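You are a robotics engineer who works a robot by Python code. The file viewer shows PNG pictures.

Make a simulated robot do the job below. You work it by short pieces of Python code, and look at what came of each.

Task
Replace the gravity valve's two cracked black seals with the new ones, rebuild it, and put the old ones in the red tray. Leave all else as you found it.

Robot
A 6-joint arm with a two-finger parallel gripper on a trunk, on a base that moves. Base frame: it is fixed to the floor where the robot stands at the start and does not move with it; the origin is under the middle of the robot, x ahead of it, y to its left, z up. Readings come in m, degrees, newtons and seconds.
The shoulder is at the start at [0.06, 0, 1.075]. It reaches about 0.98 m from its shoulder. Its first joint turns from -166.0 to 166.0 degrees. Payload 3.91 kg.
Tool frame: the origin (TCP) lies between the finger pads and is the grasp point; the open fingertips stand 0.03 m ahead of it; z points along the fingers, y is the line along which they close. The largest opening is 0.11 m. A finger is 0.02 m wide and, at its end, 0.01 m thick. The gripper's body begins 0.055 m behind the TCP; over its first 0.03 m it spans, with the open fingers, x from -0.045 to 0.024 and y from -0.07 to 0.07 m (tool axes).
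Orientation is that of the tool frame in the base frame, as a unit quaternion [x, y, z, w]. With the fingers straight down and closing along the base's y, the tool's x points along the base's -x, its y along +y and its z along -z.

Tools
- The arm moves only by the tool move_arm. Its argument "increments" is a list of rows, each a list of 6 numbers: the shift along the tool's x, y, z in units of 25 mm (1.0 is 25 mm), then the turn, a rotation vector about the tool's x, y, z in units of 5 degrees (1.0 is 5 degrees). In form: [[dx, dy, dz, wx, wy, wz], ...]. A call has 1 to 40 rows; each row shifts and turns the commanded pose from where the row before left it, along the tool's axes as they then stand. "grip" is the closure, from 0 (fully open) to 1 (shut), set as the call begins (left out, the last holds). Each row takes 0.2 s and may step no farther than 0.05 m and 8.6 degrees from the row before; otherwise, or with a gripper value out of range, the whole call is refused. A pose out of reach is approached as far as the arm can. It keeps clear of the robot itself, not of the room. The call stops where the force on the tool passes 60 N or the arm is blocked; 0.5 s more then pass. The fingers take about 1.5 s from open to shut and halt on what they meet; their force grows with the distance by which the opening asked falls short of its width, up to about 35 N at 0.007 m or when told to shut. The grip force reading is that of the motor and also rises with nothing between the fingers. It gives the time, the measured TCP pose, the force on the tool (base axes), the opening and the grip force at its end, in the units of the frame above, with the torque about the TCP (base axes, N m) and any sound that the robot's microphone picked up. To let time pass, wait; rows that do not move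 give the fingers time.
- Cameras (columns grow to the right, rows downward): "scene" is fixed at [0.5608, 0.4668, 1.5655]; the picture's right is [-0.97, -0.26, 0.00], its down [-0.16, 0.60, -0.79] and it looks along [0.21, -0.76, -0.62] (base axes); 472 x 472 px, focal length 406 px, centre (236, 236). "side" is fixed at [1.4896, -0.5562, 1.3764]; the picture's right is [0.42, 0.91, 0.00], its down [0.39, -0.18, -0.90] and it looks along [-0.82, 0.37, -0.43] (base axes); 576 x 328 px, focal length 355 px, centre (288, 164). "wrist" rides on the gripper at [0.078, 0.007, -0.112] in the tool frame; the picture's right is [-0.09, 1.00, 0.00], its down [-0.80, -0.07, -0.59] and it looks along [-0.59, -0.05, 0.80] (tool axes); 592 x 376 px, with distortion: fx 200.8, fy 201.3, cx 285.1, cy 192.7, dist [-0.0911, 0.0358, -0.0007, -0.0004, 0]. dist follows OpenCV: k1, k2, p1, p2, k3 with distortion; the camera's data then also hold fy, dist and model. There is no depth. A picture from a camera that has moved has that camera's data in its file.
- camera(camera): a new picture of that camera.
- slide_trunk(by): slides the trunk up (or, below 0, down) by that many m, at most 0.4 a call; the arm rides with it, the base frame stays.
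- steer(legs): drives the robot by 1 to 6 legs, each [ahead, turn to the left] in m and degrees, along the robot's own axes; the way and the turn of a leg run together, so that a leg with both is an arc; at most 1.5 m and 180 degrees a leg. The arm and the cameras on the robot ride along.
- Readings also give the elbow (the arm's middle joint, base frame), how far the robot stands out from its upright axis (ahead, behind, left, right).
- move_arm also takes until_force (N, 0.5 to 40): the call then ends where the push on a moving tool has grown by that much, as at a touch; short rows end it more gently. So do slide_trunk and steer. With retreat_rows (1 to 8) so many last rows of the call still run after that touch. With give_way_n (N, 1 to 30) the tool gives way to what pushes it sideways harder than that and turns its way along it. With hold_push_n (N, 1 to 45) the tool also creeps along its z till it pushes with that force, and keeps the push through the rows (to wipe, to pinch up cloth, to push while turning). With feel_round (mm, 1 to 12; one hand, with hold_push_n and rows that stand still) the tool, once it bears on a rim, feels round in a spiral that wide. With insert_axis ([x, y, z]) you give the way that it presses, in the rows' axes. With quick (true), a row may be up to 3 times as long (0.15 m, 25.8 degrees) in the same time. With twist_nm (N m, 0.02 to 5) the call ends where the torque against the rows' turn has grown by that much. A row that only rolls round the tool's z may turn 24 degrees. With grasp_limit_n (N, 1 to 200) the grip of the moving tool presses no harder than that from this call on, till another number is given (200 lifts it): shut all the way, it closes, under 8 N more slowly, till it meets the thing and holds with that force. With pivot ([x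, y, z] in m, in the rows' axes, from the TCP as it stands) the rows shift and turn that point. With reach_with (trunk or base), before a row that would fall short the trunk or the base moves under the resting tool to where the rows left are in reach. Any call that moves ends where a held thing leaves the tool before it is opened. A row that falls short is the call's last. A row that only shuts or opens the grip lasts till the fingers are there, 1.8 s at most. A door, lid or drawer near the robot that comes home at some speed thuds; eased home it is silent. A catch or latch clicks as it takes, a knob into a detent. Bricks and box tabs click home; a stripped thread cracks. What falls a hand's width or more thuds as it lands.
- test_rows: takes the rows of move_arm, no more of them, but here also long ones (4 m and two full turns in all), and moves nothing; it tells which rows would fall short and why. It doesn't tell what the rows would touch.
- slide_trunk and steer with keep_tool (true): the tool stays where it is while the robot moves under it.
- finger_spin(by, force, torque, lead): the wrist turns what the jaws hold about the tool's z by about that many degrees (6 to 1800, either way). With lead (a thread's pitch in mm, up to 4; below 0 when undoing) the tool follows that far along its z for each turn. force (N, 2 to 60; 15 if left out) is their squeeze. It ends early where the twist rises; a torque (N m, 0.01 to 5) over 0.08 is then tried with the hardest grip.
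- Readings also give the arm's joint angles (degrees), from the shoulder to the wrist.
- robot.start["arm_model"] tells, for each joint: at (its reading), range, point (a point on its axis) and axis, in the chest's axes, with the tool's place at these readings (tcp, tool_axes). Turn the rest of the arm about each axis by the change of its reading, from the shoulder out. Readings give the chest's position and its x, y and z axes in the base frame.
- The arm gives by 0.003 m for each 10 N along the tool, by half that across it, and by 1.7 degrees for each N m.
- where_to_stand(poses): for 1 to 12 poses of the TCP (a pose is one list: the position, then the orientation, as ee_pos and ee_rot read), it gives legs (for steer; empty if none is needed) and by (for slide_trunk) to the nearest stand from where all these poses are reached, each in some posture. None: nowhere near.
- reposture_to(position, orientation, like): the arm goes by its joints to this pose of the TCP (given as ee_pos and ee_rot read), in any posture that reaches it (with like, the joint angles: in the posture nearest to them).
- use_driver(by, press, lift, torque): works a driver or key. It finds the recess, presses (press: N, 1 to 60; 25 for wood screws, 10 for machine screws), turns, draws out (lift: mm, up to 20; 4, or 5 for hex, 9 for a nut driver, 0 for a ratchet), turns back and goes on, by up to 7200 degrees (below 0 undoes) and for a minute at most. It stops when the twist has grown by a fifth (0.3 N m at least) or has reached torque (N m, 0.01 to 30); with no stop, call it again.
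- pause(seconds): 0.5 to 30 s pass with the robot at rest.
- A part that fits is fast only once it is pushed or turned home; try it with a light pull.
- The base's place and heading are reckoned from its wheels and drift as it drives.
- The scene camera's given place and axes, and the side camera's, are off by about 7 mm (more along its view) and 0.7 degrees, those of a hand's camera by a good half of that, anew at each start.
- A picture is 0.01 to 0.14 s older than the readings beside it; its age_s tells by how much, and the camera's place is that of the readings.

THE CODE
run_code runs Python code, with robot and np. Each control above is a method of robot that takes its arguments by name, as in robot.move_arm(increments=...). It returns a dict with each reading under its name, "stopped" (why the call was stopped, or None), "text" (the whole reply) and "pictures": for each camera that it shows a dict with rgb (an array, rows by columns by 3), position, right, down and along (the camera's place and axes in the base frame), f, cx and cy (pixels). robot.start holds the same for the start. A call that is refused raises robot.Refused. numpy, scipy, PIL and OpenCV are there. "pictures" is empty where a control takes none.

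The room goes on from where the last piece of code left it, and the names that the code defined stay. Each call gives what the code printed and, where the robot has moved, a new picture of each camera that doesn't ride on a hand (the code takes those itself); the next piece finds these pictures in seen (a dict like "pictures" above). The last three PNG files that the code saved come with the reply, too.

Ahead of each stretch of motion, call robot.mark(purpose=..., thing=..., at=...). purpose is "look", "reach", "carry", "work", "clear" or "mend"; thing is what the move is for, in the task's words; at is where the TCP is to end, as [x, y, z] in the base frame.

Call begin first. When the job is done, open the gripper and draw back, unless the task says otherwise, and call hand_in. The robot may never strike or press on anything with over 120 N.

Request:
begin()

```text
The code runs in /workdir/runs/start0.
time_s: 0.0
ee_pos: [0.4028, -0.1489, 1.1938]
ee_rot: [0.001, 1.0, -0.001, 0.0]
wrist_force: [0.2, 0.1, 0.5]
torque: [-0.03, 0.01, -0.03]
opening: 0.1102
grip_force: 0.1
joint angles: [23.3, -4.0, 0.0, 111.8, 0.0, 72.1, -23.3]
elbow: [0.0694, -0.0037, 1.4779]
trunk travel left (down, up): [-0.5, 0.11]
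robot x, y, heading: [0.0014, 0.0025, -0.0]
stands out: [0.454, 0.26, 0.263, 0.263]
chest position: [0.0003, -0.0011, 1.0742]
chest axes: [[1.0, 0.0, 0.0], [0.0, 1.0, 0.0], [0.0, 0.0, 1.0]]
at 0 s; pictures: scene, side
```

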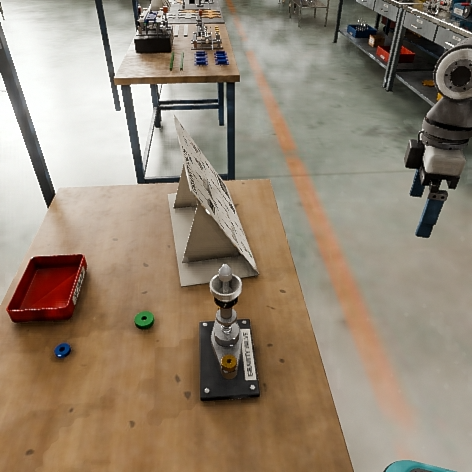

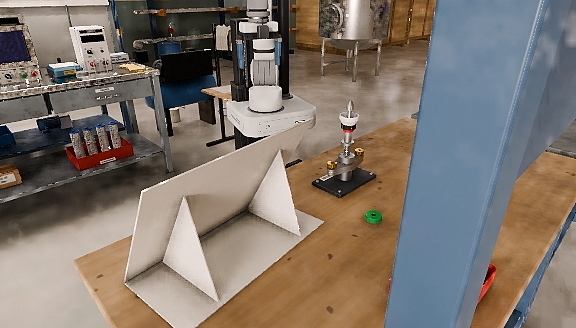

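```python
from PIL import Image
import cv2, json
print(robot.start.keys())
for k,v in robot.start.items():
    if k not in('pictures','text'): print(k,v)
def save(p,name,scale=2,crop=None):
    im=p['rgb'] if isinstance(p,dict) else p
    im=Image.fromarray(np.asarray(im).astype(np.uint8))
    if crop: im=im.crop(crop)
    im=im.resize((int(im.width*scale),int(im.height*scale)),Image.LANCZOS); im.save(name)
S=robot.start['pictures']
for k in S: print(k,{a:b for a,b in S[k].items() if a!='rgb'})
w=robot.camera(camera='wrist')
print(w.keys()); W0=w['pictures']['wrist']
print({a:b for a,b in W0.items() if a!='rgb'})
save(W0,'w.png',2)
save(S['scene'],'s.png',5,(150,230,330,420))
save(S['side'],'d.png',6,(280,80,420,240))
```

```text
dict_keys(['stopped', 'text', 'time_s', 'ee_pos', 'ee_rot', 'wrist_force', 'torque', 'opening', 'grip_force', 'joint angles', 'elbow', 'trunk travel left (down, up)', 'robot x, y, heading', 'stands out', 'chest position', 'chest axes', 'pictures', 'arm_model'])
stopped None
time_s 0.0
ee_pos [0.4028, -0.1489, 1.1938]
ee_rot [0.001, 1.0, -0.001, 0.0]
wrist_force [0.2, 0.1, 0.5]
torque [-0.03, 0.01, -0.03]
opening 0.1102
grip_force 0.1
joint angles [23.3, -4.0, 0.0, 111.8, 0.0, 72.1, -23.3]
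elbow [0.0694, -0.0037, 1.4779]
trunk travel left (down, up) [-0.5, 0.11]
robot x, y, heading [0.0014, 0.0025, -0.0]
stands out [0.454, 0.26, 0.263, 0.263]
chest position [0.0003, -0.0011, 1.0742]
chest axes [[1.0, 0.0, 0.0], [0.0, 1.0, 0.0], [0.0, 0.0, 1.0]]
arm_model {'at': [23.34, -4.01, 0.0, 111.83, -0.05, 72.12, -23.26], 'range': [[-164.0, 164.0], [-84.0, 118.0], [0.0, 0.0], [2.0, 147.0], [-164.0, 164.0], [-115.0, 115.0], [-172.0, 172.0]], 'point': [[0.06, 0.0, -0.1598], [0.06, 0.0, 0.0002], [0.0522, 0.0033, 0.1199], [0.0689, -0.0039, 0.4018], [0.183, -0.0531, 0.4016], [0.4029, -0.148, 0.3246], [0.403, -0.1481, 0.2546]], 'axis': [[0.0, 0.0, -1.0], [0.3961, 0.9182, 0.0], [0.0, 0.0, 0.0], [0.3961, 0.9182, 0.0], [0.8741, -0.3771, -0.306], [0.3959, 0.9183, -0.0007], [0.0006, -0.0011, -1.0]], 'slides': [False, False, False, False, False, False, False], 'tcp': [0.4031, -0.1482, 0.1196], 'tool_axes': [[-1.0, 0.0011, -0.0006], [0.0011, 1.0, -0.0011], [0.0006, -0.0011, -1.0]]}
scene {'position': array([0.5608, 0.4668, 1.5655]), 'right': array([-0.9653, -0.2611,  0.    ]), 'down': array([-0.1609,  0.5951, -0.7874]), 'along': array([ 0.2056, -0.7601, -0.6165]), 'f': 405.8, 'cx': 236.0, 'cy': 236.0, 'age_s': 0.046}
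wrist {'position': array([ 0.3248, -0.1408,  1.3066]), 'right': array([ 9.060e-02,  9.959e-01, -5.000e-04]), 'down': array([ 0.8014, -0.0726,  0.5938]), 'along': array([ 0.5913, -0.0542, -0.8046]), 'f': 200.8, 'cx': 285.1, 'cy': 192.7, 'fy': 201.3, 'dist': array([-0.0911,  0.0358, -0.0007, -0.0004,  0.    ]), 'model': 'radial', 'age_s': 0.045}
side {'position': array([ 1.4896, -0.5562,  1.3764]), 'right': array([0.416 , 0.9094, 0.    ]), 'down': array([ 0.3948, -0.1806, -0.9008]), 'along': array([-0.8192,  0.3748, -0.4341]), 'f': 355.4, 'cx': 288.0, 'cy': 164.0, 'age_s': 0.07}
dict_keys(['stopped', 'text', 'taken', 'pictures'])
{'position': array([ 0.3248, -0.1408,  1.3066]), 'right': array([ 9.060e-02,  9.959e-01, -5.000e-04]), 'down': array([ 0.8014, -0.0726,  0.5938]), 'along': array([ 0.5913, -0.0542, -0.8046]), 'f': 200.8, 'cx': 285.1, 'cy': 192.7, 'fy': 201.3, 'dist': array([-0.0911,  0.0358, -0.0007, -0.0004,  0.    ]), 'model': 'radial', 'age_s': 0.045}
at 0 s; pictures: w.png, s.png, d.png
```

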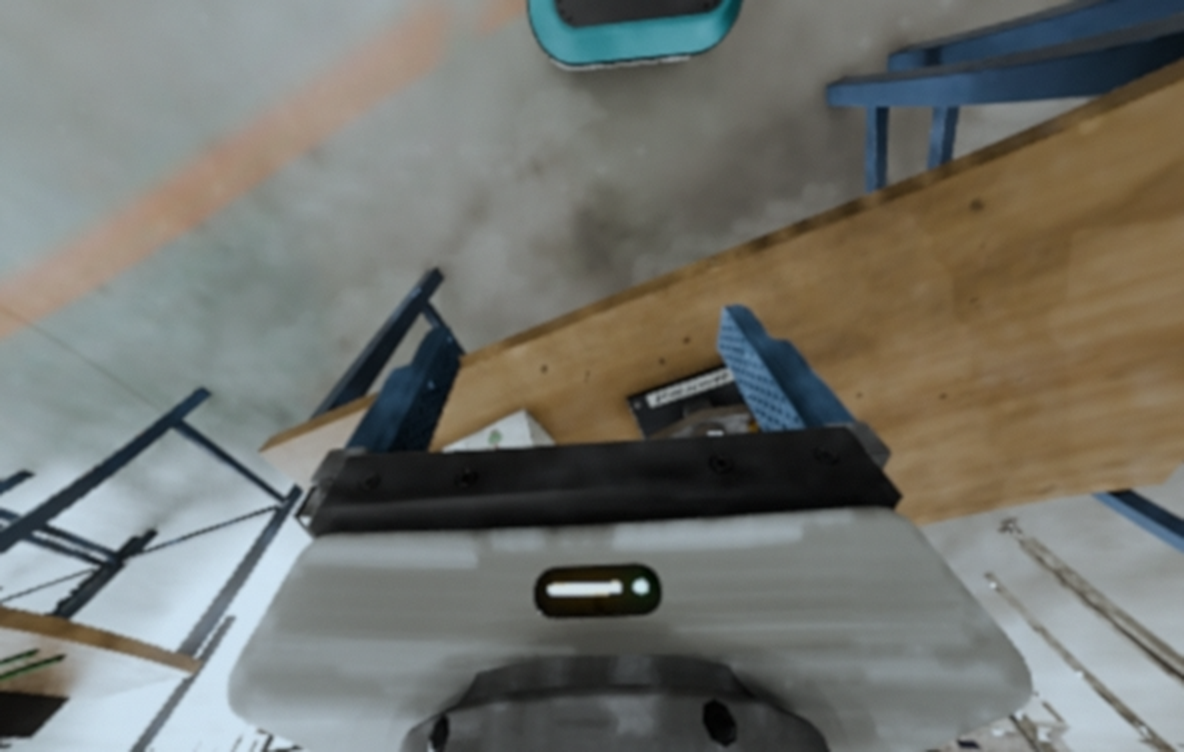

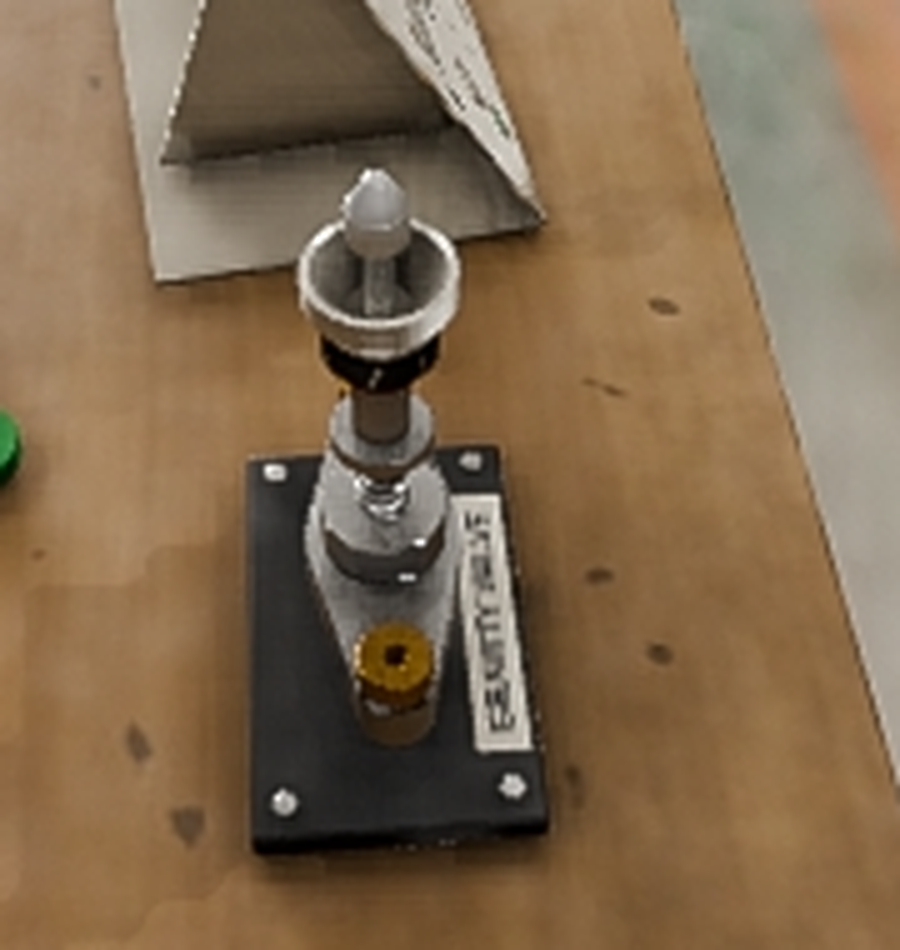

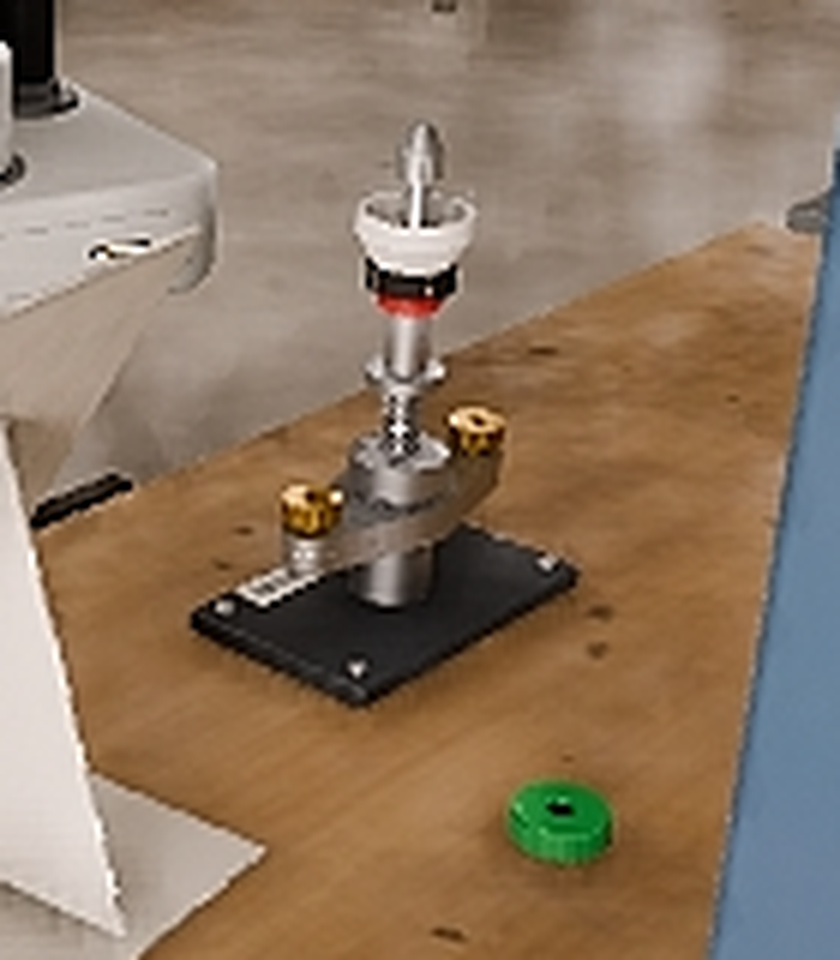

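```python
from scipy.spatial.transform import Rotation as Rot
np.set_printoptions(precision=4,suppress=True,linewidth=150)
def ray(p,u,v):
    if 'dist' in p:
        K=np.array([[p['f'],0,p['cx']],[0,p['fy'],p['cy']],[0,0,1.]])
        x,y=cv2.undistortPointsIter(np.array([[[u,v]]],float),K,np.array(p['dist'],float),None,None,(3,100,1e-9))[0,0]
    else:
        x=(u-p['cx'])/p['f']; y=(v-p['cy'])/p['f']
    d=x*np.array(p['right'])+y*np.array(p['down'])+np.array(p['along'])
    return np.array(p['position'],float),d/np.linalg.norm(d)
def proj(p,X):
    d=np.array(X,float)-p['position']
    x,y,z=d@p['right'],d@p['down'],d@p['along']
    x/=z;y/=z
    if 'dist' in p:
        k1,k2,p1,p2,k3=p['dist']; r2=x*x+y*y; s=1+k1*r2+k2*r2*r2+k3*r2**3
        x,y=x*s+2*p1*x*y+p2*(r2+2*x*x), y*s+p1*(r2+2*y*y)+2*p2*x*y
        return np.array([p['f']*x+p['cx'],p['fy']*y+p['cy']])
    return np.array([p['f']*x+p['cx'],p['f']*y+p['cy']])
def tri(*obs):
    A=np.zeros((3,3));b=np.zeros(3);rs=[]
    for p,u,v in obs:
        o,d=ray(p,u,v);M=np.eye(3)-np.outer(d,d);A+=M;b+=M@o;rs.append((o,M))
    X=np.linalg.solve(A,b)
    return X,[round(float(np.linalg.norm(M@(X-o))),4) for o,M in rs]
def onz(p,u,v,z):
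    o,d=ray(p,u,v);return o+d*(z-o[2])/d[2]
sc,sd=S['scene'],S['side']
def s5(u,v): return (sc,150+u/5,230+v/5)
def d6(u,v): return (sd,280+u/6,80+v/6)
print('tip',tri(s5(375,172),d6(424,122)))
print('nut near scene',tri(s5(395,655),d6(476,420)))
print('green',tri((sc,144.5,318.5),d6(561,808)))
print('screw1',tri(s5(285,801),d6(548,563)))
print('screw2',tri(s5(274,470),d6(357,666)))
print('screw3',tri(s5(471,460),d6(224,606)))
print('sign corner',tri(s5(156,282),d6(265,850)))
print('sign top',tri((sc,213,216),(sd,315,118)))
print('sign top2',tri((sc,174,114),(sd,141,192)))
save(sc,'s.png',5,(150,100,290,300))
save(sc,'s2.png',6,(0,240,170,380))
save(sd,'d.png',2.5)
```

```text
tip (array([ 0.7083, -0.012 ,  1.1147]), [0.0011, 0.0011])
nut near scene (array([0.6836, 0.0525, 0.947 ]), [0.0026, 0.0026])
green (array([ 0.9046, -0.0504,  0.8772]), [0.0036, 0.0036])
screw1 (array([0.7197, 0.078 , 0.8777]), [0.0021, 0.0021])
screw2 (array([ 0.7725, -0.0681,  0.8798]), [0.0029, 0.0029])
screw3 (array([ 0.693 , -0.0955,  0.8787]), [0.0018, 0.0018])
sign corner (array([ 0.8679, -0.1713,  0.8681]), [0.0026, 0.0026])
sign top (array([ 0.7745, -0.1556,  1.1038]), [0.0024, 0.0024])
sign top2 (array([ 1.0211, -0.5639,  1.1301]), [0.0001, 0.0001])
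at 0 s; pictures: s.png, s2.png, d.png
```

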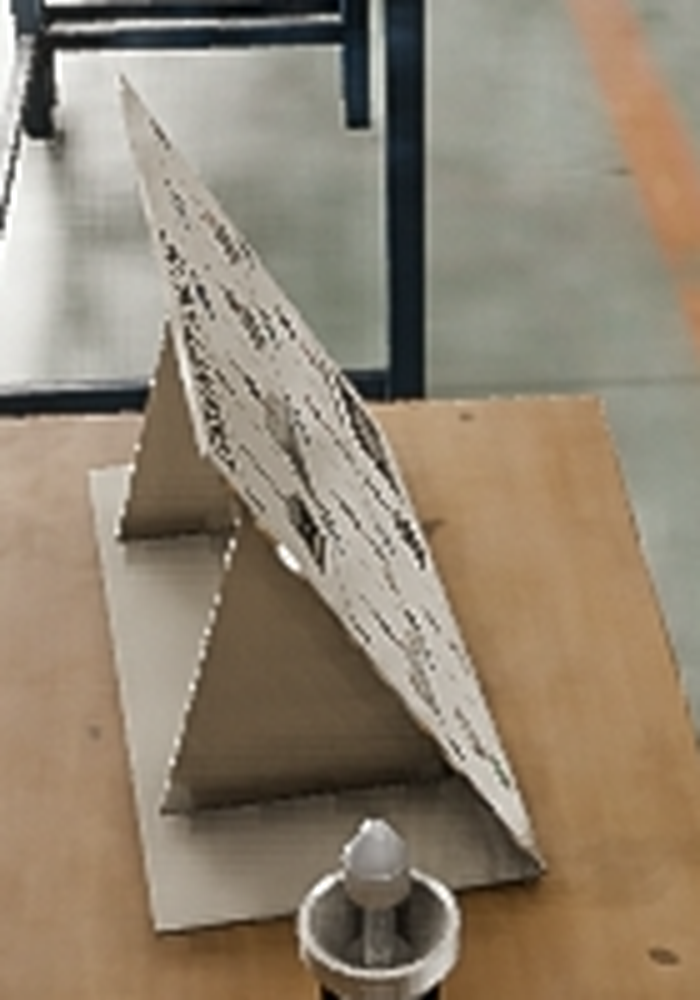

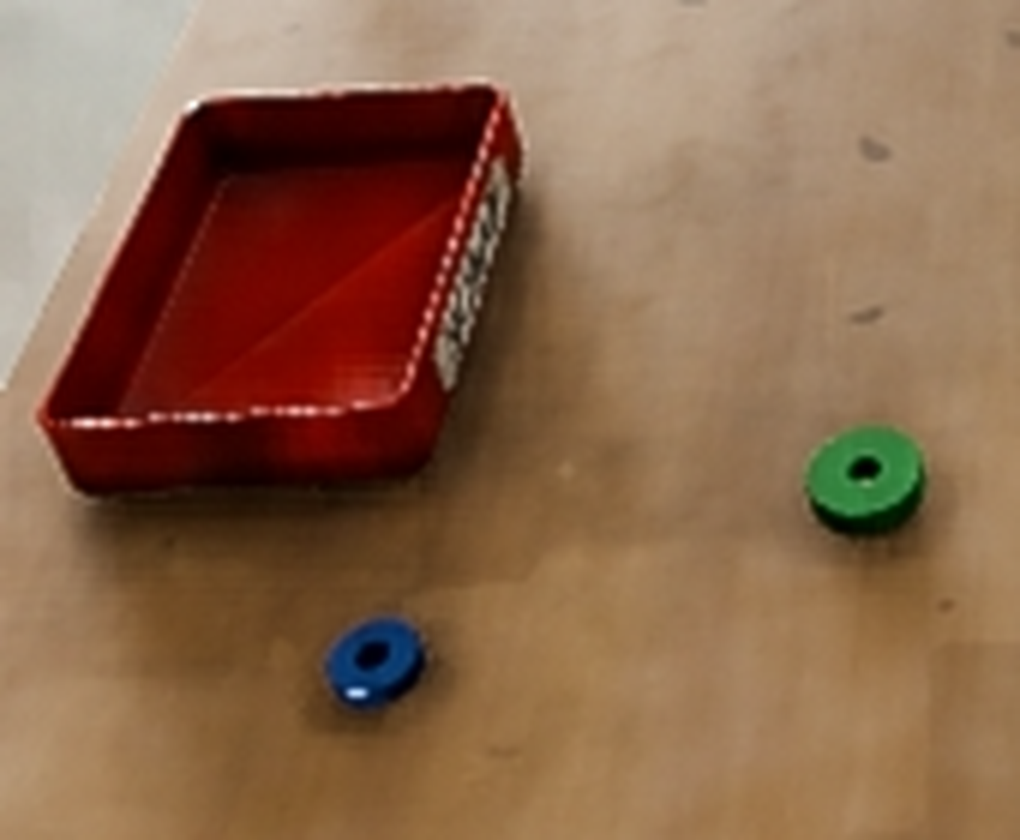

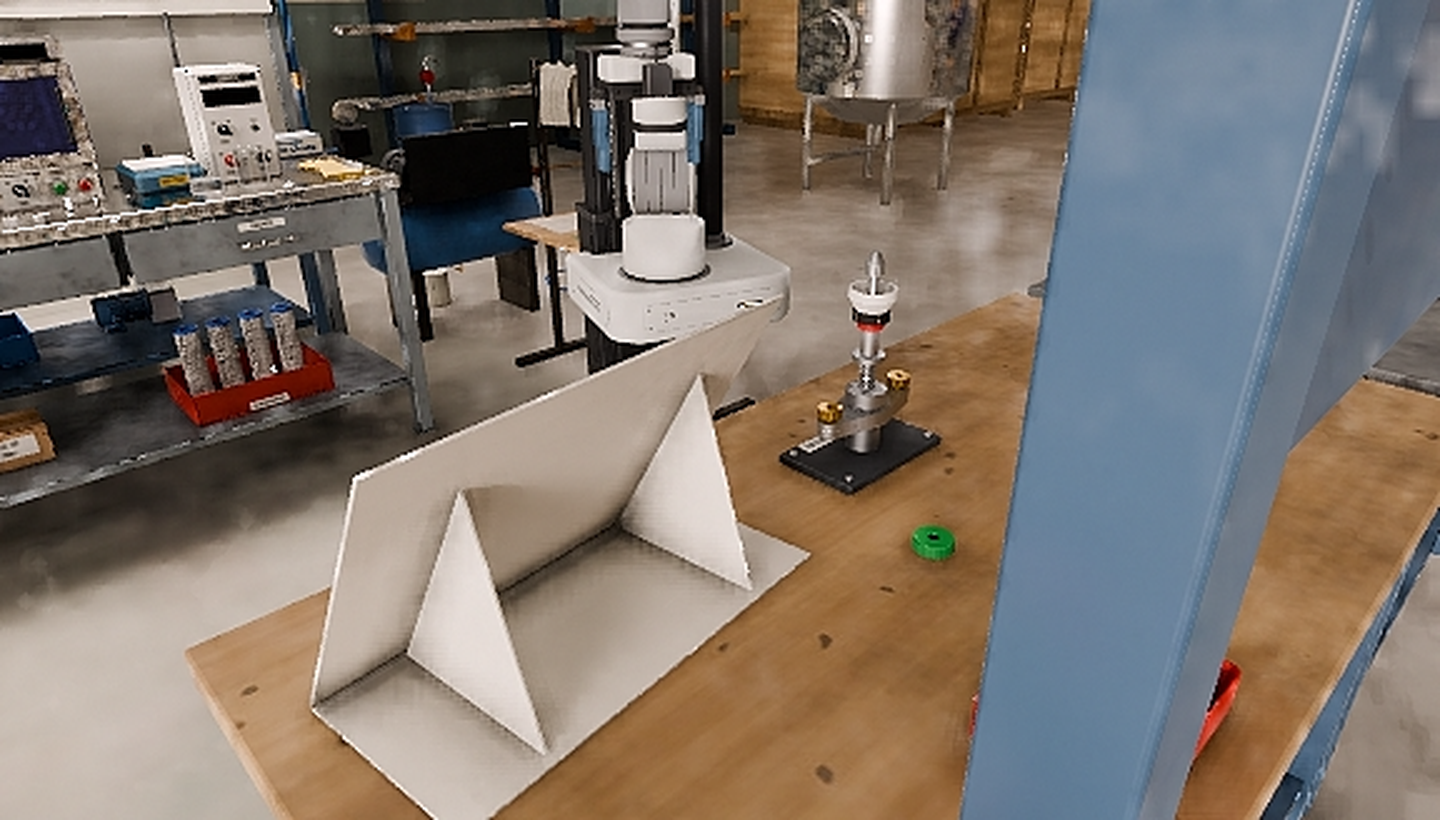

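```python
zt=0.865
for n,(u,v) in dict(signFN=(258.5,274),signBN=(181,286),signBF=(168,193.5),tabFar=(270,179.5),tabEdge=(345,471),tabFarBack=(58,188),tabBack=(0,305),green=(144.5,322),blue=(62.5,351),trayc=(48,292)).items():
    print(n,onz(sc,u,v,zt))
for n,(u,v) in dict(a=(8,310),b=(68,307),c=(84,254),d=(32,257)).items(): print('tray',n,onz(sc,u,v,zt+0.035))
for n,(u,v) in dict(a=(186/2.5,651/2.5),b=(1020/2.5,292/2.5),c=(311/2.5,710/2.5),d=(1270/2.5,818/2.5),e=(1439/2.5,490/2.5)).items(): print('side',n,onz(sd,u,v,zt))
print(tri((sc,190.5,191),(sd,315,118)))
print(tri((sc,174,114),(sd,141,192)))
print(robot.start['text'])
```

```text
signFN [ 0.6998 -0.2627  0.865 ]
signBN [ 0.8716 -0.1727  0.865 ]
signBF [ 1.0648 -0.5546  0.865 ]
tabFar [ 0.7641 -0.7284  0.865 ]
tabEdge [0.4649 0.1496 0.865 ]
tabFarBack [ 1.4282 -0.4915  0.865 ]
tabBack [ 1.2513 -0.0066  0.865 ]
green [ 0.9088 -0.0475  0.865 ]
blue [1.0386 0.0665 0.865 ]
trayc [ 1.17   -0.0713  0.865 ]
tray a [1.19   0.0247 0.9   ]
tray b [ 1.07   -0.0166  0.9   ]
tray c [ 1.1329 -0.1828  0.9   ]
tray d [ 1.2519 -0.1388  0.9   ]
side a [ 0.7644 -0.7226  0.865 ]
side b [0.3005 0.5917 0.865 ]
side c [ 0.8818 -0.6288  0.865 ]
side d [ 1.2601 -0.0405  0.865 ]
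side e [1.0459 0.5302 0.865 ]
(array([ 0.8347, -0.1913,  1.1285]), [0.0, 0.0])
(array([ 1.0211, -0.5639,  1.1301]), [0.0001, 0.0001])
time_s: 0.0
ee_pos: [0.4028, -0.1489, 1.1938]
ee_rot: [0.001, 1.0, -0.001, 0.0]
wrist_force: [0.2, 0.1, 0.5]
torque: [-0.03, 0.01, -0.03]
opening: 0.1102
grip_force: 0.1
joint angles: [23.3, -4.0, 0.0, 111.8, 0.0, 72.1, -23.3]
elbow: [0.0694, -0.0037, 1.4779]
trunk travel left (down, up): [-0.5, 0.11]
robot x, y, heading: [0.0014, 0.0025, -0.0]
stands out: [0.454, 0.26, 0.263, 0.263]
chest position: [0.0003, -0.0011, 1.0742]
chest axes: [[1.0, 0.0, 0.0], [0.0, 1.0, 0.0], [0.0, 0.0, 1.0]]
at 0 s; pictures: none, as the robot has not moved
```

```python
for z in (0.88,0.9,0.92):
    print(z,[onz(sd,u/2.5,v/2.5,z) for u,v in [(568,258),(622,318),(790,272),(735,240),(665,272)]])
for z in (0.1,0.2,0.3):
    print(z,[onz(W0,u/2,v/2,z) for u,v in [(530,10),(560,62),(640,62),(715,50),(742,5)]], onz(sc,388,466,z),onz(sc,400,460,z))
print('edge',[onz(W0,u/2,v/2,0.865) for u,v in [(470,357),(800,225),(1180,62)]])
print('legs',[onz(W0,u/2,v/2,0.0) for u,v in [(830,95),(890,60),(437,272),(205,392)]])
def Rtool(zdir,xhint):
    z=np.array(zdir,float);z/=np.linalg.norm(z)
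    x=np.array(xhint,float);x-=z*(x@z);x/=np.linalg.norm(x)
    return Rot.from_matrix(np.c_[x,np.cross(z,x),z])
dn=Rtool([0,0,-1],[-1,0,0])
poses=[[0.71,-0.012,1.2]+list(dn.as_quat()),[0.71,-0.012,1.0]+list(dn.as_quat()),[0.909,-0.048,0.89]+list(dn.as_quat()),[1.039,0.066,0.89]+list(dn.as_quat()),[1.14,-0.08,0.92]+list(Rtool([0.5,0,-0.866],[-1,0,0]).as_quat())]
print(robot.where_to_stand(poses=poses))
save(W0,'w.png',4,(250,0,592,200))
save(sd,'d.png',6,(200,0,340,170))
```

```text
0.88 [array([-0.2087, -0.1128,  0.88  ]), array([ 0.1701, -0.1292,  0.88  ]), array([0.0592, 0.2444, 0.88  ]), array([-0.1939,  0.2493,  0.88  ]), array([-0.0396,  0.0286,  0.88  ])]
0.9 [array([-0.1402, -0.1306,  0.9   ]), array([ 0.2233, -0.1464,  0.9   ]), array([0.1168, 0.2122, 0.9   ]), array([-0.1261,  0.2168,  0.9   ]), array([0.022, 0.005, 0.9  ])]
0.92 [array([-0.0718, -0.1485,  0.92  ]), array([ 0.2764, -0.1636,  0.92  ]), array([0.1744, 0.1799, 0.92  ]), array([-0.0583,  0.1844,  0.92  ]), array([ 0.0836, -0.0186,  0.92  ])]
0.1 [array([ 0.1449, -0.2169,  0.1   ]), array([ 0.2461, -0.1587,  0.1   ]), array([0.2627, 0.0338, 0.1   ]), array([0.2536, 0.213 , 0.1   ]), array([0.1785, 0.2651, 0.1   ])] [ 0.22   -0.2511  0.1   ] [ 0.1797 -0.2821  0.1   ]
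0.2 [array([ 0.1598, -0.2106,  0.2   ]), array([ 0.2527, -0.1572,  0.2   ]), array([0.2679, 0.0194, 0.2   ]), array([0.2595, 0.1837, 0.2   ]), array([0.1906, 0.2314, 0.2   ])] [ 0.2432 -0.2021  0.2   ] [ 0.2057 -0.231   0.2   ]
0.3 [array([ 0.1747, -0.2043,  0.3   ]), array([ 0.2592, -0.1557,  0.3   ]), array([0.273 , 0.0049, 0.3   ]), array([0.2654, 0.1544, 0.3   ]), array([0.2028, 0.1978, 0.3   ])] [ 0.2665 -0.1531  0.3   ] [ 0.2317 -0.1799  0.3   ]
edge [array([ 0.5917, -0.2967,  0.865 ]), array([0.4566, 0.0981, 0.865 ]), array([0.3594, 0.3733, 0.865 ])]
legs [array([0.3683, 0.5695, 0.    ]), array([0.3071, 0.704 , 0.    ]), array([ 0.7694, -0.6356,  0.    ]), array([ 1.1791, -1.8061,  0.    ])]
{'stopped': None, 'text': 'legs: [[0.0, -21.8], [0.4039, 0.0], [0.0, 21.8]]\nby: 0.1', 'legs': [[0.0, -21.8], [0.4039, 0.0], [0.0, 21.8]], 'by': 0.1, 'pictures': {}}
at 0 s; pictures: scene, side, w.png, d.png
```

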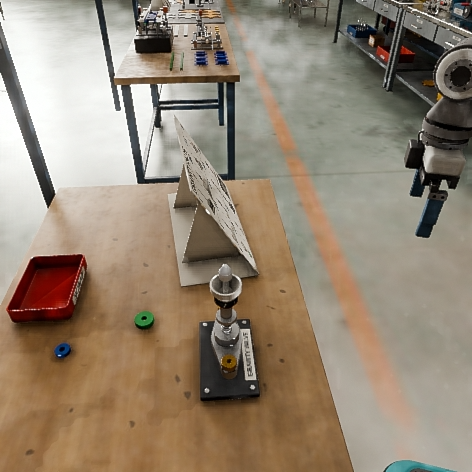

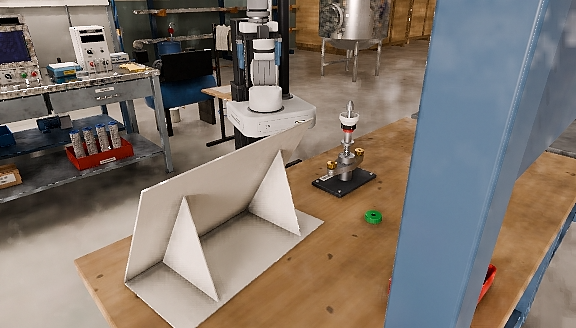

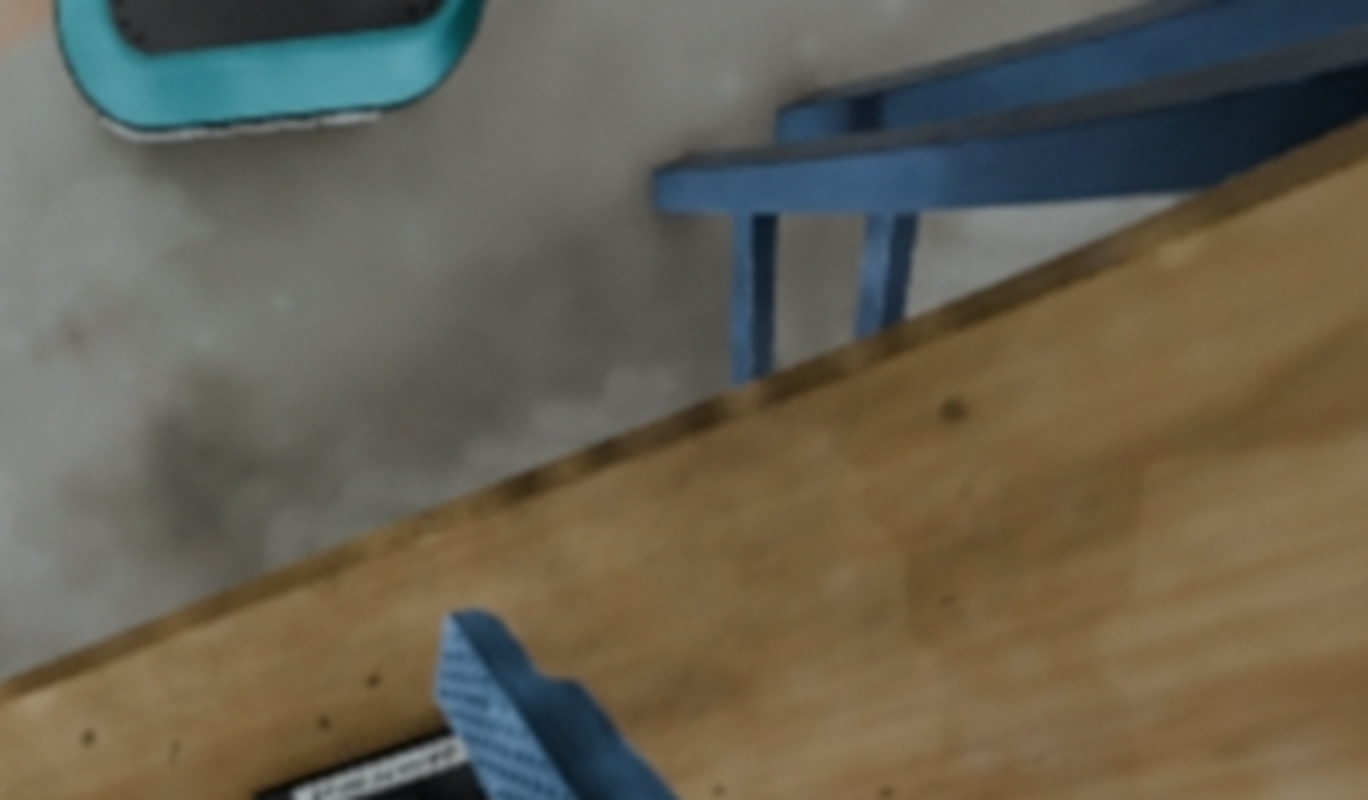

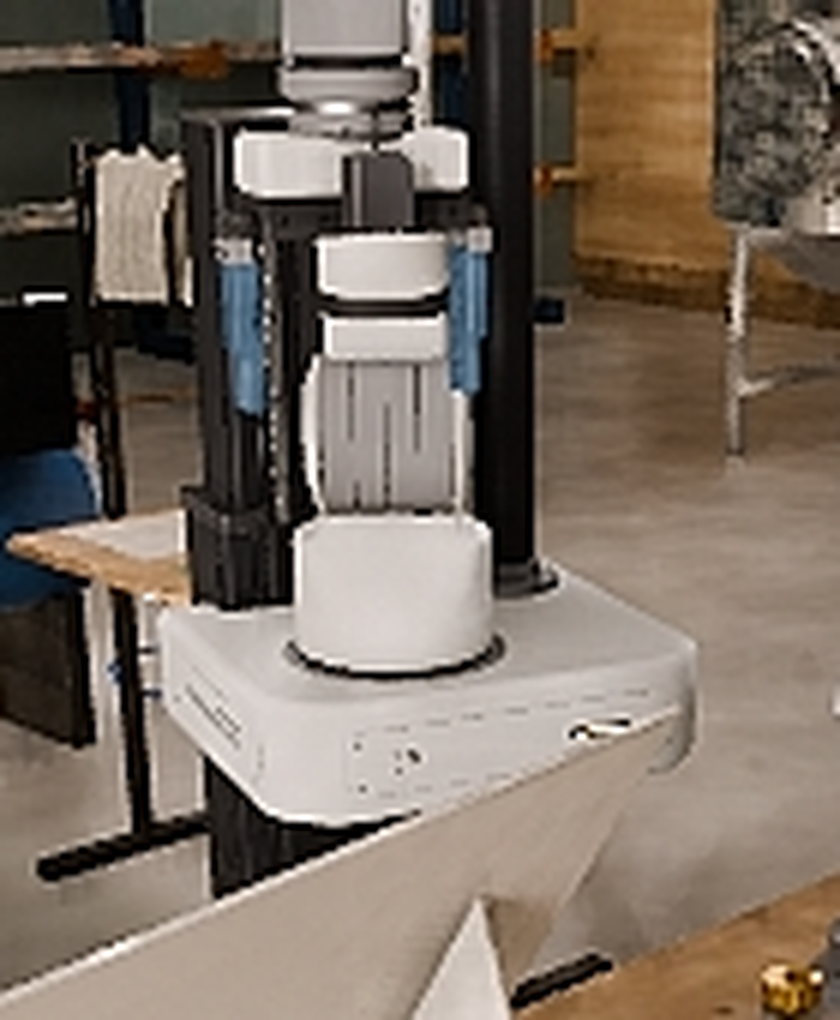

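```python
from scipy.optimize import fsolve
from scipy.spatial.transform import Slerp
HB=np.radians(18.7)
nB=np.array([np.cos(HB),np.sin(HB),0]);tB=np.array([-np.sin(HB),np.cos(HB),0]);UP=np.array([0,0,1.])
def B(n,t,z): return n*nB+t*tB+z*UP
def toB(X): return np.array([X@nB,X@tB,X[2]])
def drive(legs,x=0.0014,y=0.0025,h=0):
    for s,a in legs:
        a=np.radians(a); c=s*np.sinc(a/2/np.pi); x+=c*np.cos(h+a/2);y+=c*np.sin(h+a/2);h+=a
    return x,y,np.degrees(h)
goal=B(0.21,-0.22,0)
def f(v):
    x,y,h=drive([[v[0],v[1]],[v[0]*1.25,18.7-v[1]]]);return [x-goal[0],y-goal[1]]
v=fsolve(f,[0.15,-60]);legs=[[float(v[0]),float(v[1])],[float(v[0]*1.25),float(18.7-v[1])]]
print(goal,legs)
last=None
def show(r):
    global last
    last=r
    print({k:r[k] for k in ('stopped','time_s','ee_pos','ee_rot','wrist_force','torque','opening','grip_force','joint angles') if k in r})
    known=('time_s','ee_pos','ee_rot','wrist_force','torque:','opening','grip_force','joint angles','elbow','trunk travel','robot x','stands out','chest')
    ex=[l for l in r['text'].split('\n') if not l.startswith(known)]
    if ex: print('  >>',ex)
    return r
robot.mark(purpose='reach',thing='gravity valve (stand at the bench)',at=[float(a) for a in goal+0.4028*nB-0.1489*tB+1.1938*UP])
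r=show(robot.steer(legs=legs))
print(r['text'])
W1=robot.camera(camera='wrist')['pictures']['wrist'];save(W1,'w.png',2)
```

```text
[ 0.2694 -0.1411  0.    ] [[0.14649421824439593, -66.56275579234799], [0.1831177728054949, 85.26275579234799]]
{'stopped': None, 'time_s': 7.6, 'ee_pos': [0.7024, -0.1688, 1.1936], 'ee_rot': [-0.156, 0.988, 0.001, 0.001], 'wrist_force': [-0.9, 0.4, 0.1], 'torque': [-0.01, -0.02, -0.02], 'opening': 0.1102, 'grip_force': 0.1, 'joint angles': [23.5, -4.0, 0.0, 111.8, 0.1, 72.2, -23.4]}
time_s: 7.6
ee_pos: [0.7024, -0.1688, 1.1936]
ee_rot: [-0.156, 0.988, 0.001, 0.001]
wrist_force: [-0.9, 0.4, 0.1]
torque: [-0.01, -0.02, -0.02]
opening: 0.1102
grip_force: 0.1
joint angles: [23.5, -4.0, 0.0, 111.8, 0.1, 72.2, -23.4]
elbow: [0.3405, -0.1341, 1.4773]
trunk travel left (down, up): [-0.5, 0.11]
robot x, y, heading: [0.272, -0.153, 17.9]
stands out: [0.454, 0.26, 0.263, 0.263]
chest position: [0.2731, -0.1532, 1.0747]
chest axes: [[0.9508, 0.3098, -0.0002], [-0.3098, 0.9508, 0.0002], [0.0002, -0.0001, 1.0]]
at 8 s; pictures: scene, side, w.png
```

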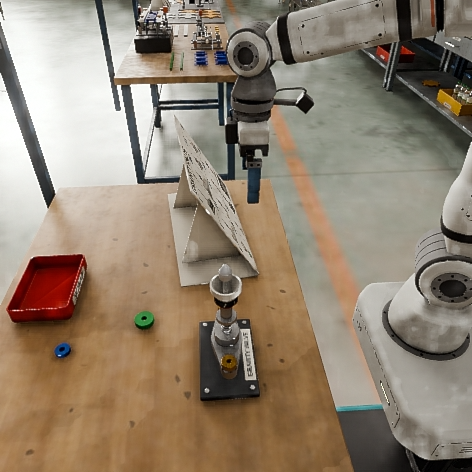

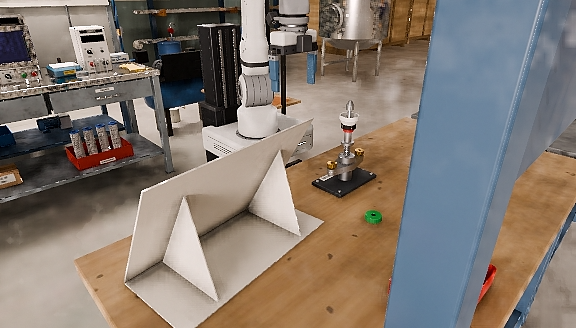

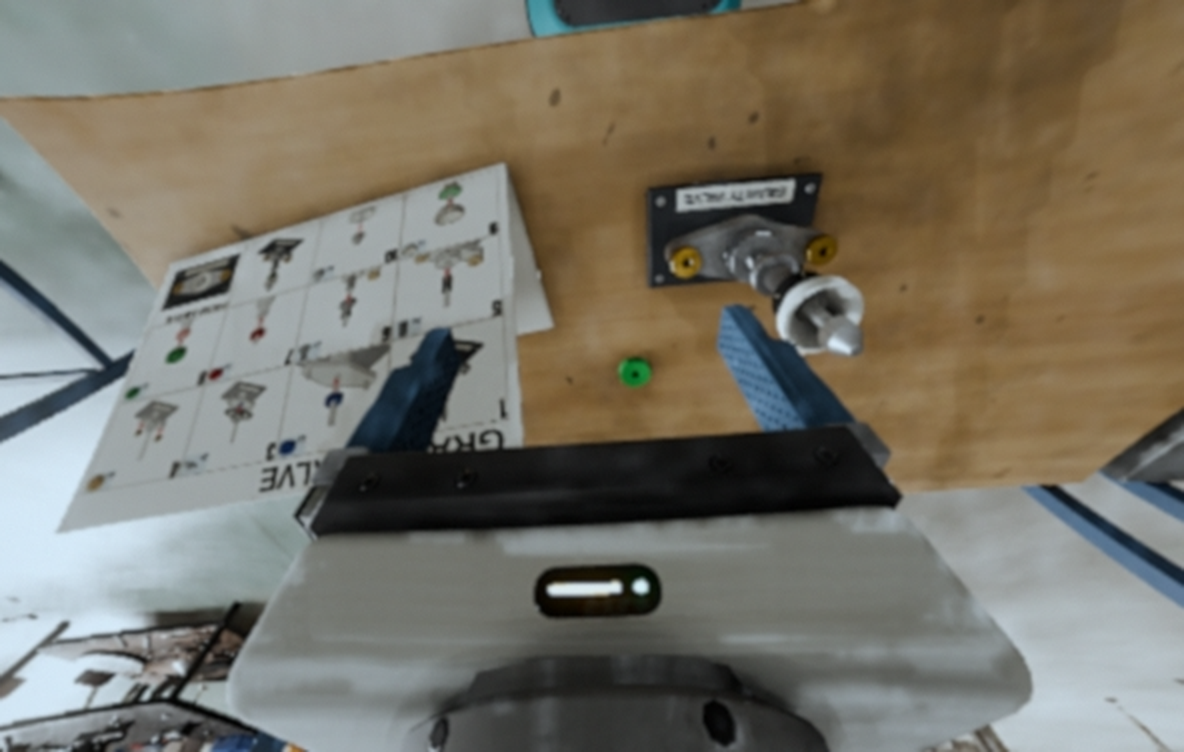

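```python
def cam(name='wrist',n=6):
    ps=[robot.camera(camera=name)['pictures'][name] for i in range(n)]
    p=dict(ps[0]);p['rgb']=np.mean([q['rgb'].astype(float) for q in ps],0)
    return p
W1=cam(n=8)
def projv(p,X):
    d=X-p['position']
    x,y,z=d@p['right'],d@p['down'],d@p['along']
    x=x/z;y=y/z
    if 'dist' in p:
        k1,k2,p1,p2,k3=p['dist']; r2=x*x+y*y; s=1+k1*r2+k2*r2*r2+k3*r2**3
        x,y=x*s+2*p1*x*y+p2*(r2+2*x*x), y*s+p1*(r2+2*y*y)+2*p2*x*y
        return p['f']*x+p['cx'],p['fy']*y+p['cy']
    return p['f']*x+p['cx'],p['f']*y+p['cy']
def rectify(p,O,U,V,w,h,name=None):
    a,b=np.meshgrid(np.linspace(0,1,w),np.linspace(0,1,h))
    X=O+a[...,None]*U+b[...,None]*V
    u,v=projv(p,X)
    im=cv2.remap(p['rgb'].astype(np.float32),u.astype(np.float32),v.astype(np.float32),cv2.INTER_LANCZOS4)
    im=np.clip(im,0,255).astype(np.uint8)
    if name: Image.fromarray(im).save(name)
    return im
sTL=np.array([0.8347,-0.1913,1.1285]);sTR=np.array([1.0211,-0.5639,1.130]);sBL=np.array([0.6998,-0.2627,0.867])
for X in (sTL,sTR,sBL,sBL+sTR-sTL,[0.7083,-0.012,1.1147],[0.6836,0.0525,0.947],[0.9046,-0.0504,0.877]): print(proj(W1,X)*2)
U=sTR-sTL;V=sBL-sTL
rectify(W1,sTL-0.08*U-0.08*V,U*1.16,V*1.16,1300,950,'w.png')
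save(W1,'w2.png',7,(310,70,450,190))
print(toB(sTL),toB(sTR),toB(sBL))
```

```text
[492.1594 474.6179]
[ 12.1084 555.8462]
[477.1513 167.5005]
[144.6194 269.6995]
[829.047  357.3104]
[808.3588 250.0431]
[622.821  377.1061]
[ 0.7293 -0.4488  1.1285] [ 0.7864 -0.8615  1.13  ] [ 0.5786 -0.4732  0.867 ]
at 8 s; pictures: w.png, w2.png
```

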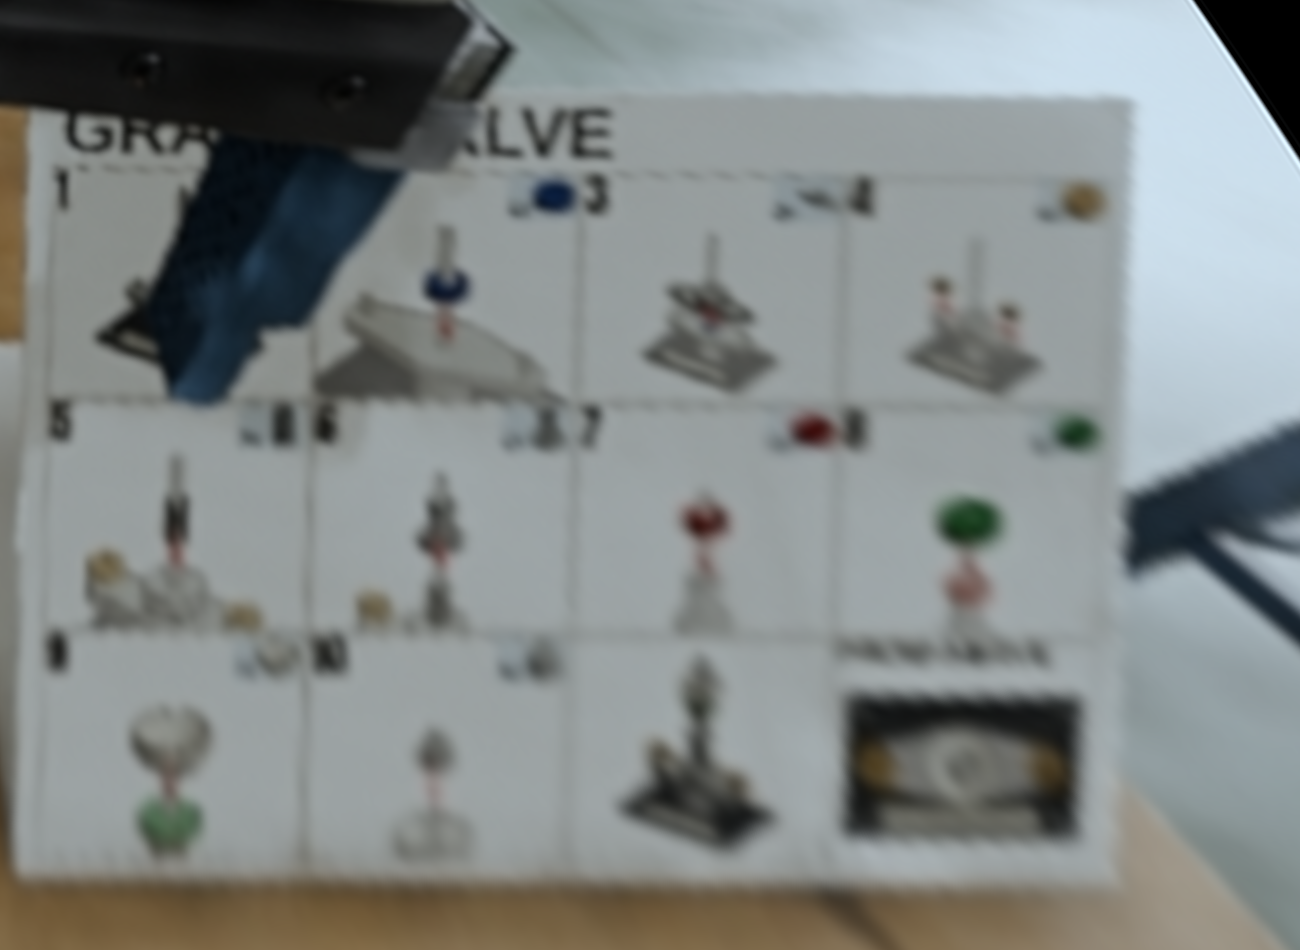

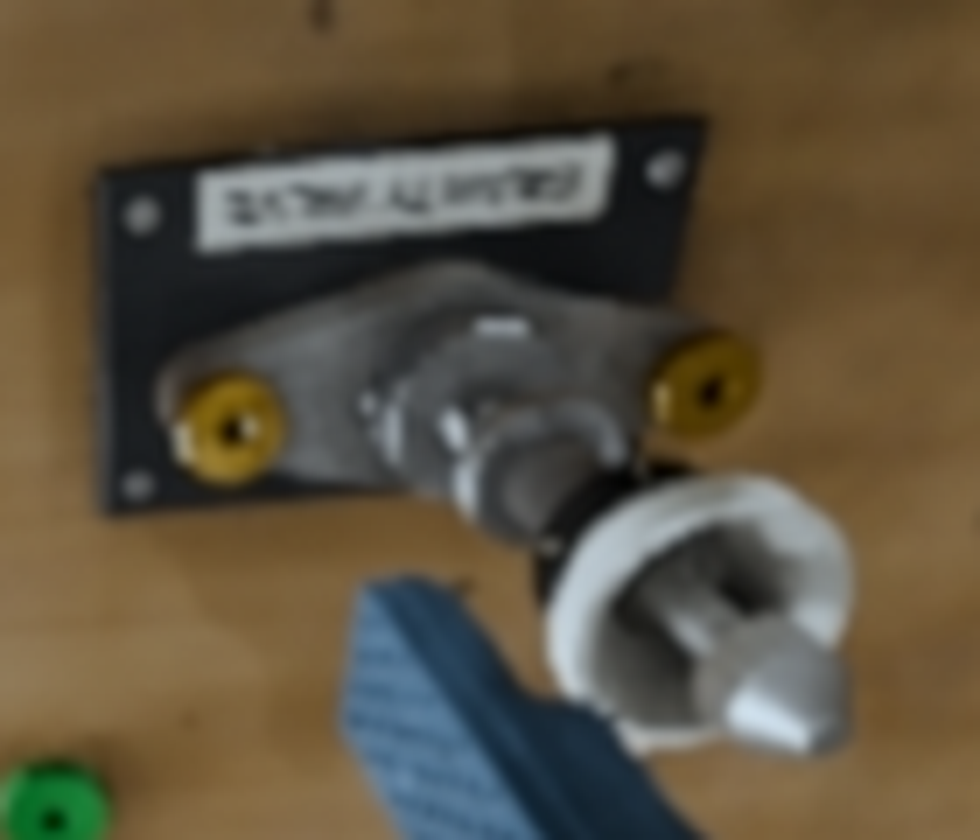

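```python
SC1=cam('scene',10);SD1=cam('side',10)
from PIL import ImageDraw
def zoom(p,box,s,name=None,pts=(),grid=10,gamma=1.0):
    x0,y0,x1,y1=box
    rgb=p['rgb'] if isinstance(p,dict) else p
    # output pixel (i,j) centre <-> source coords x0+(i+.5)/s-.5 (pixel centres at integers)
    w,h=int((x1-x0)*s),int((y1-y0)*s)
    u,v=np.meshgrid(x0+np.arange(w)/s,y0+np.arange(h)/s)
    im=cv2.remap(np.asarray(rgb,np.float32),u.astype(np.float32),v.astype(np.float32),cv2.INTER_LANCZOS4)
    im=(255*(np.clip(im,0,255)/255)**gamma).astype(np.uint8)
    im=Image.fromarray(im);d=ImageDraw.Draw(im)
    if grid:
        for x in range(int(np.ceil(x0/grid))*grid,int(x1),grid): d.line([((x-x0)*s,0),((x-x0)*s,8)],fill=(255,255,0));d.text(((x-x0)*s+2,8),str(x),fill=(255,255,0))
        for y in range(int(np.ceil(y0/grid))*grid,int(y1),grid): d.line([(0,(y-y0)*s),(8,(y-y0)*s)],fill=(255,255,0));d.text((10,(y-y0)*s-5),str(y),fill=(255,255,0))
    for q in pts:
        a,b=(q[0]-x0)*s,(q[1]-y0)*s;d.ellipse([a-1.5,b-1.5,a+1.5,b+1.5],fill=(255,0,255))
    if name: im.save(name)
    return im
zoom(SC1,(190,255,270,405),8,'s.png',gamma=0.8)
zoom(SD1,(305,90,385,205),10,'d.png',gamma=0.8)
zoom(SC1,(210,15,330,215),6,'g.png',gamma=0.7)
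```

```text
at 8 s; pictures: s.png, d.png, g.png
```

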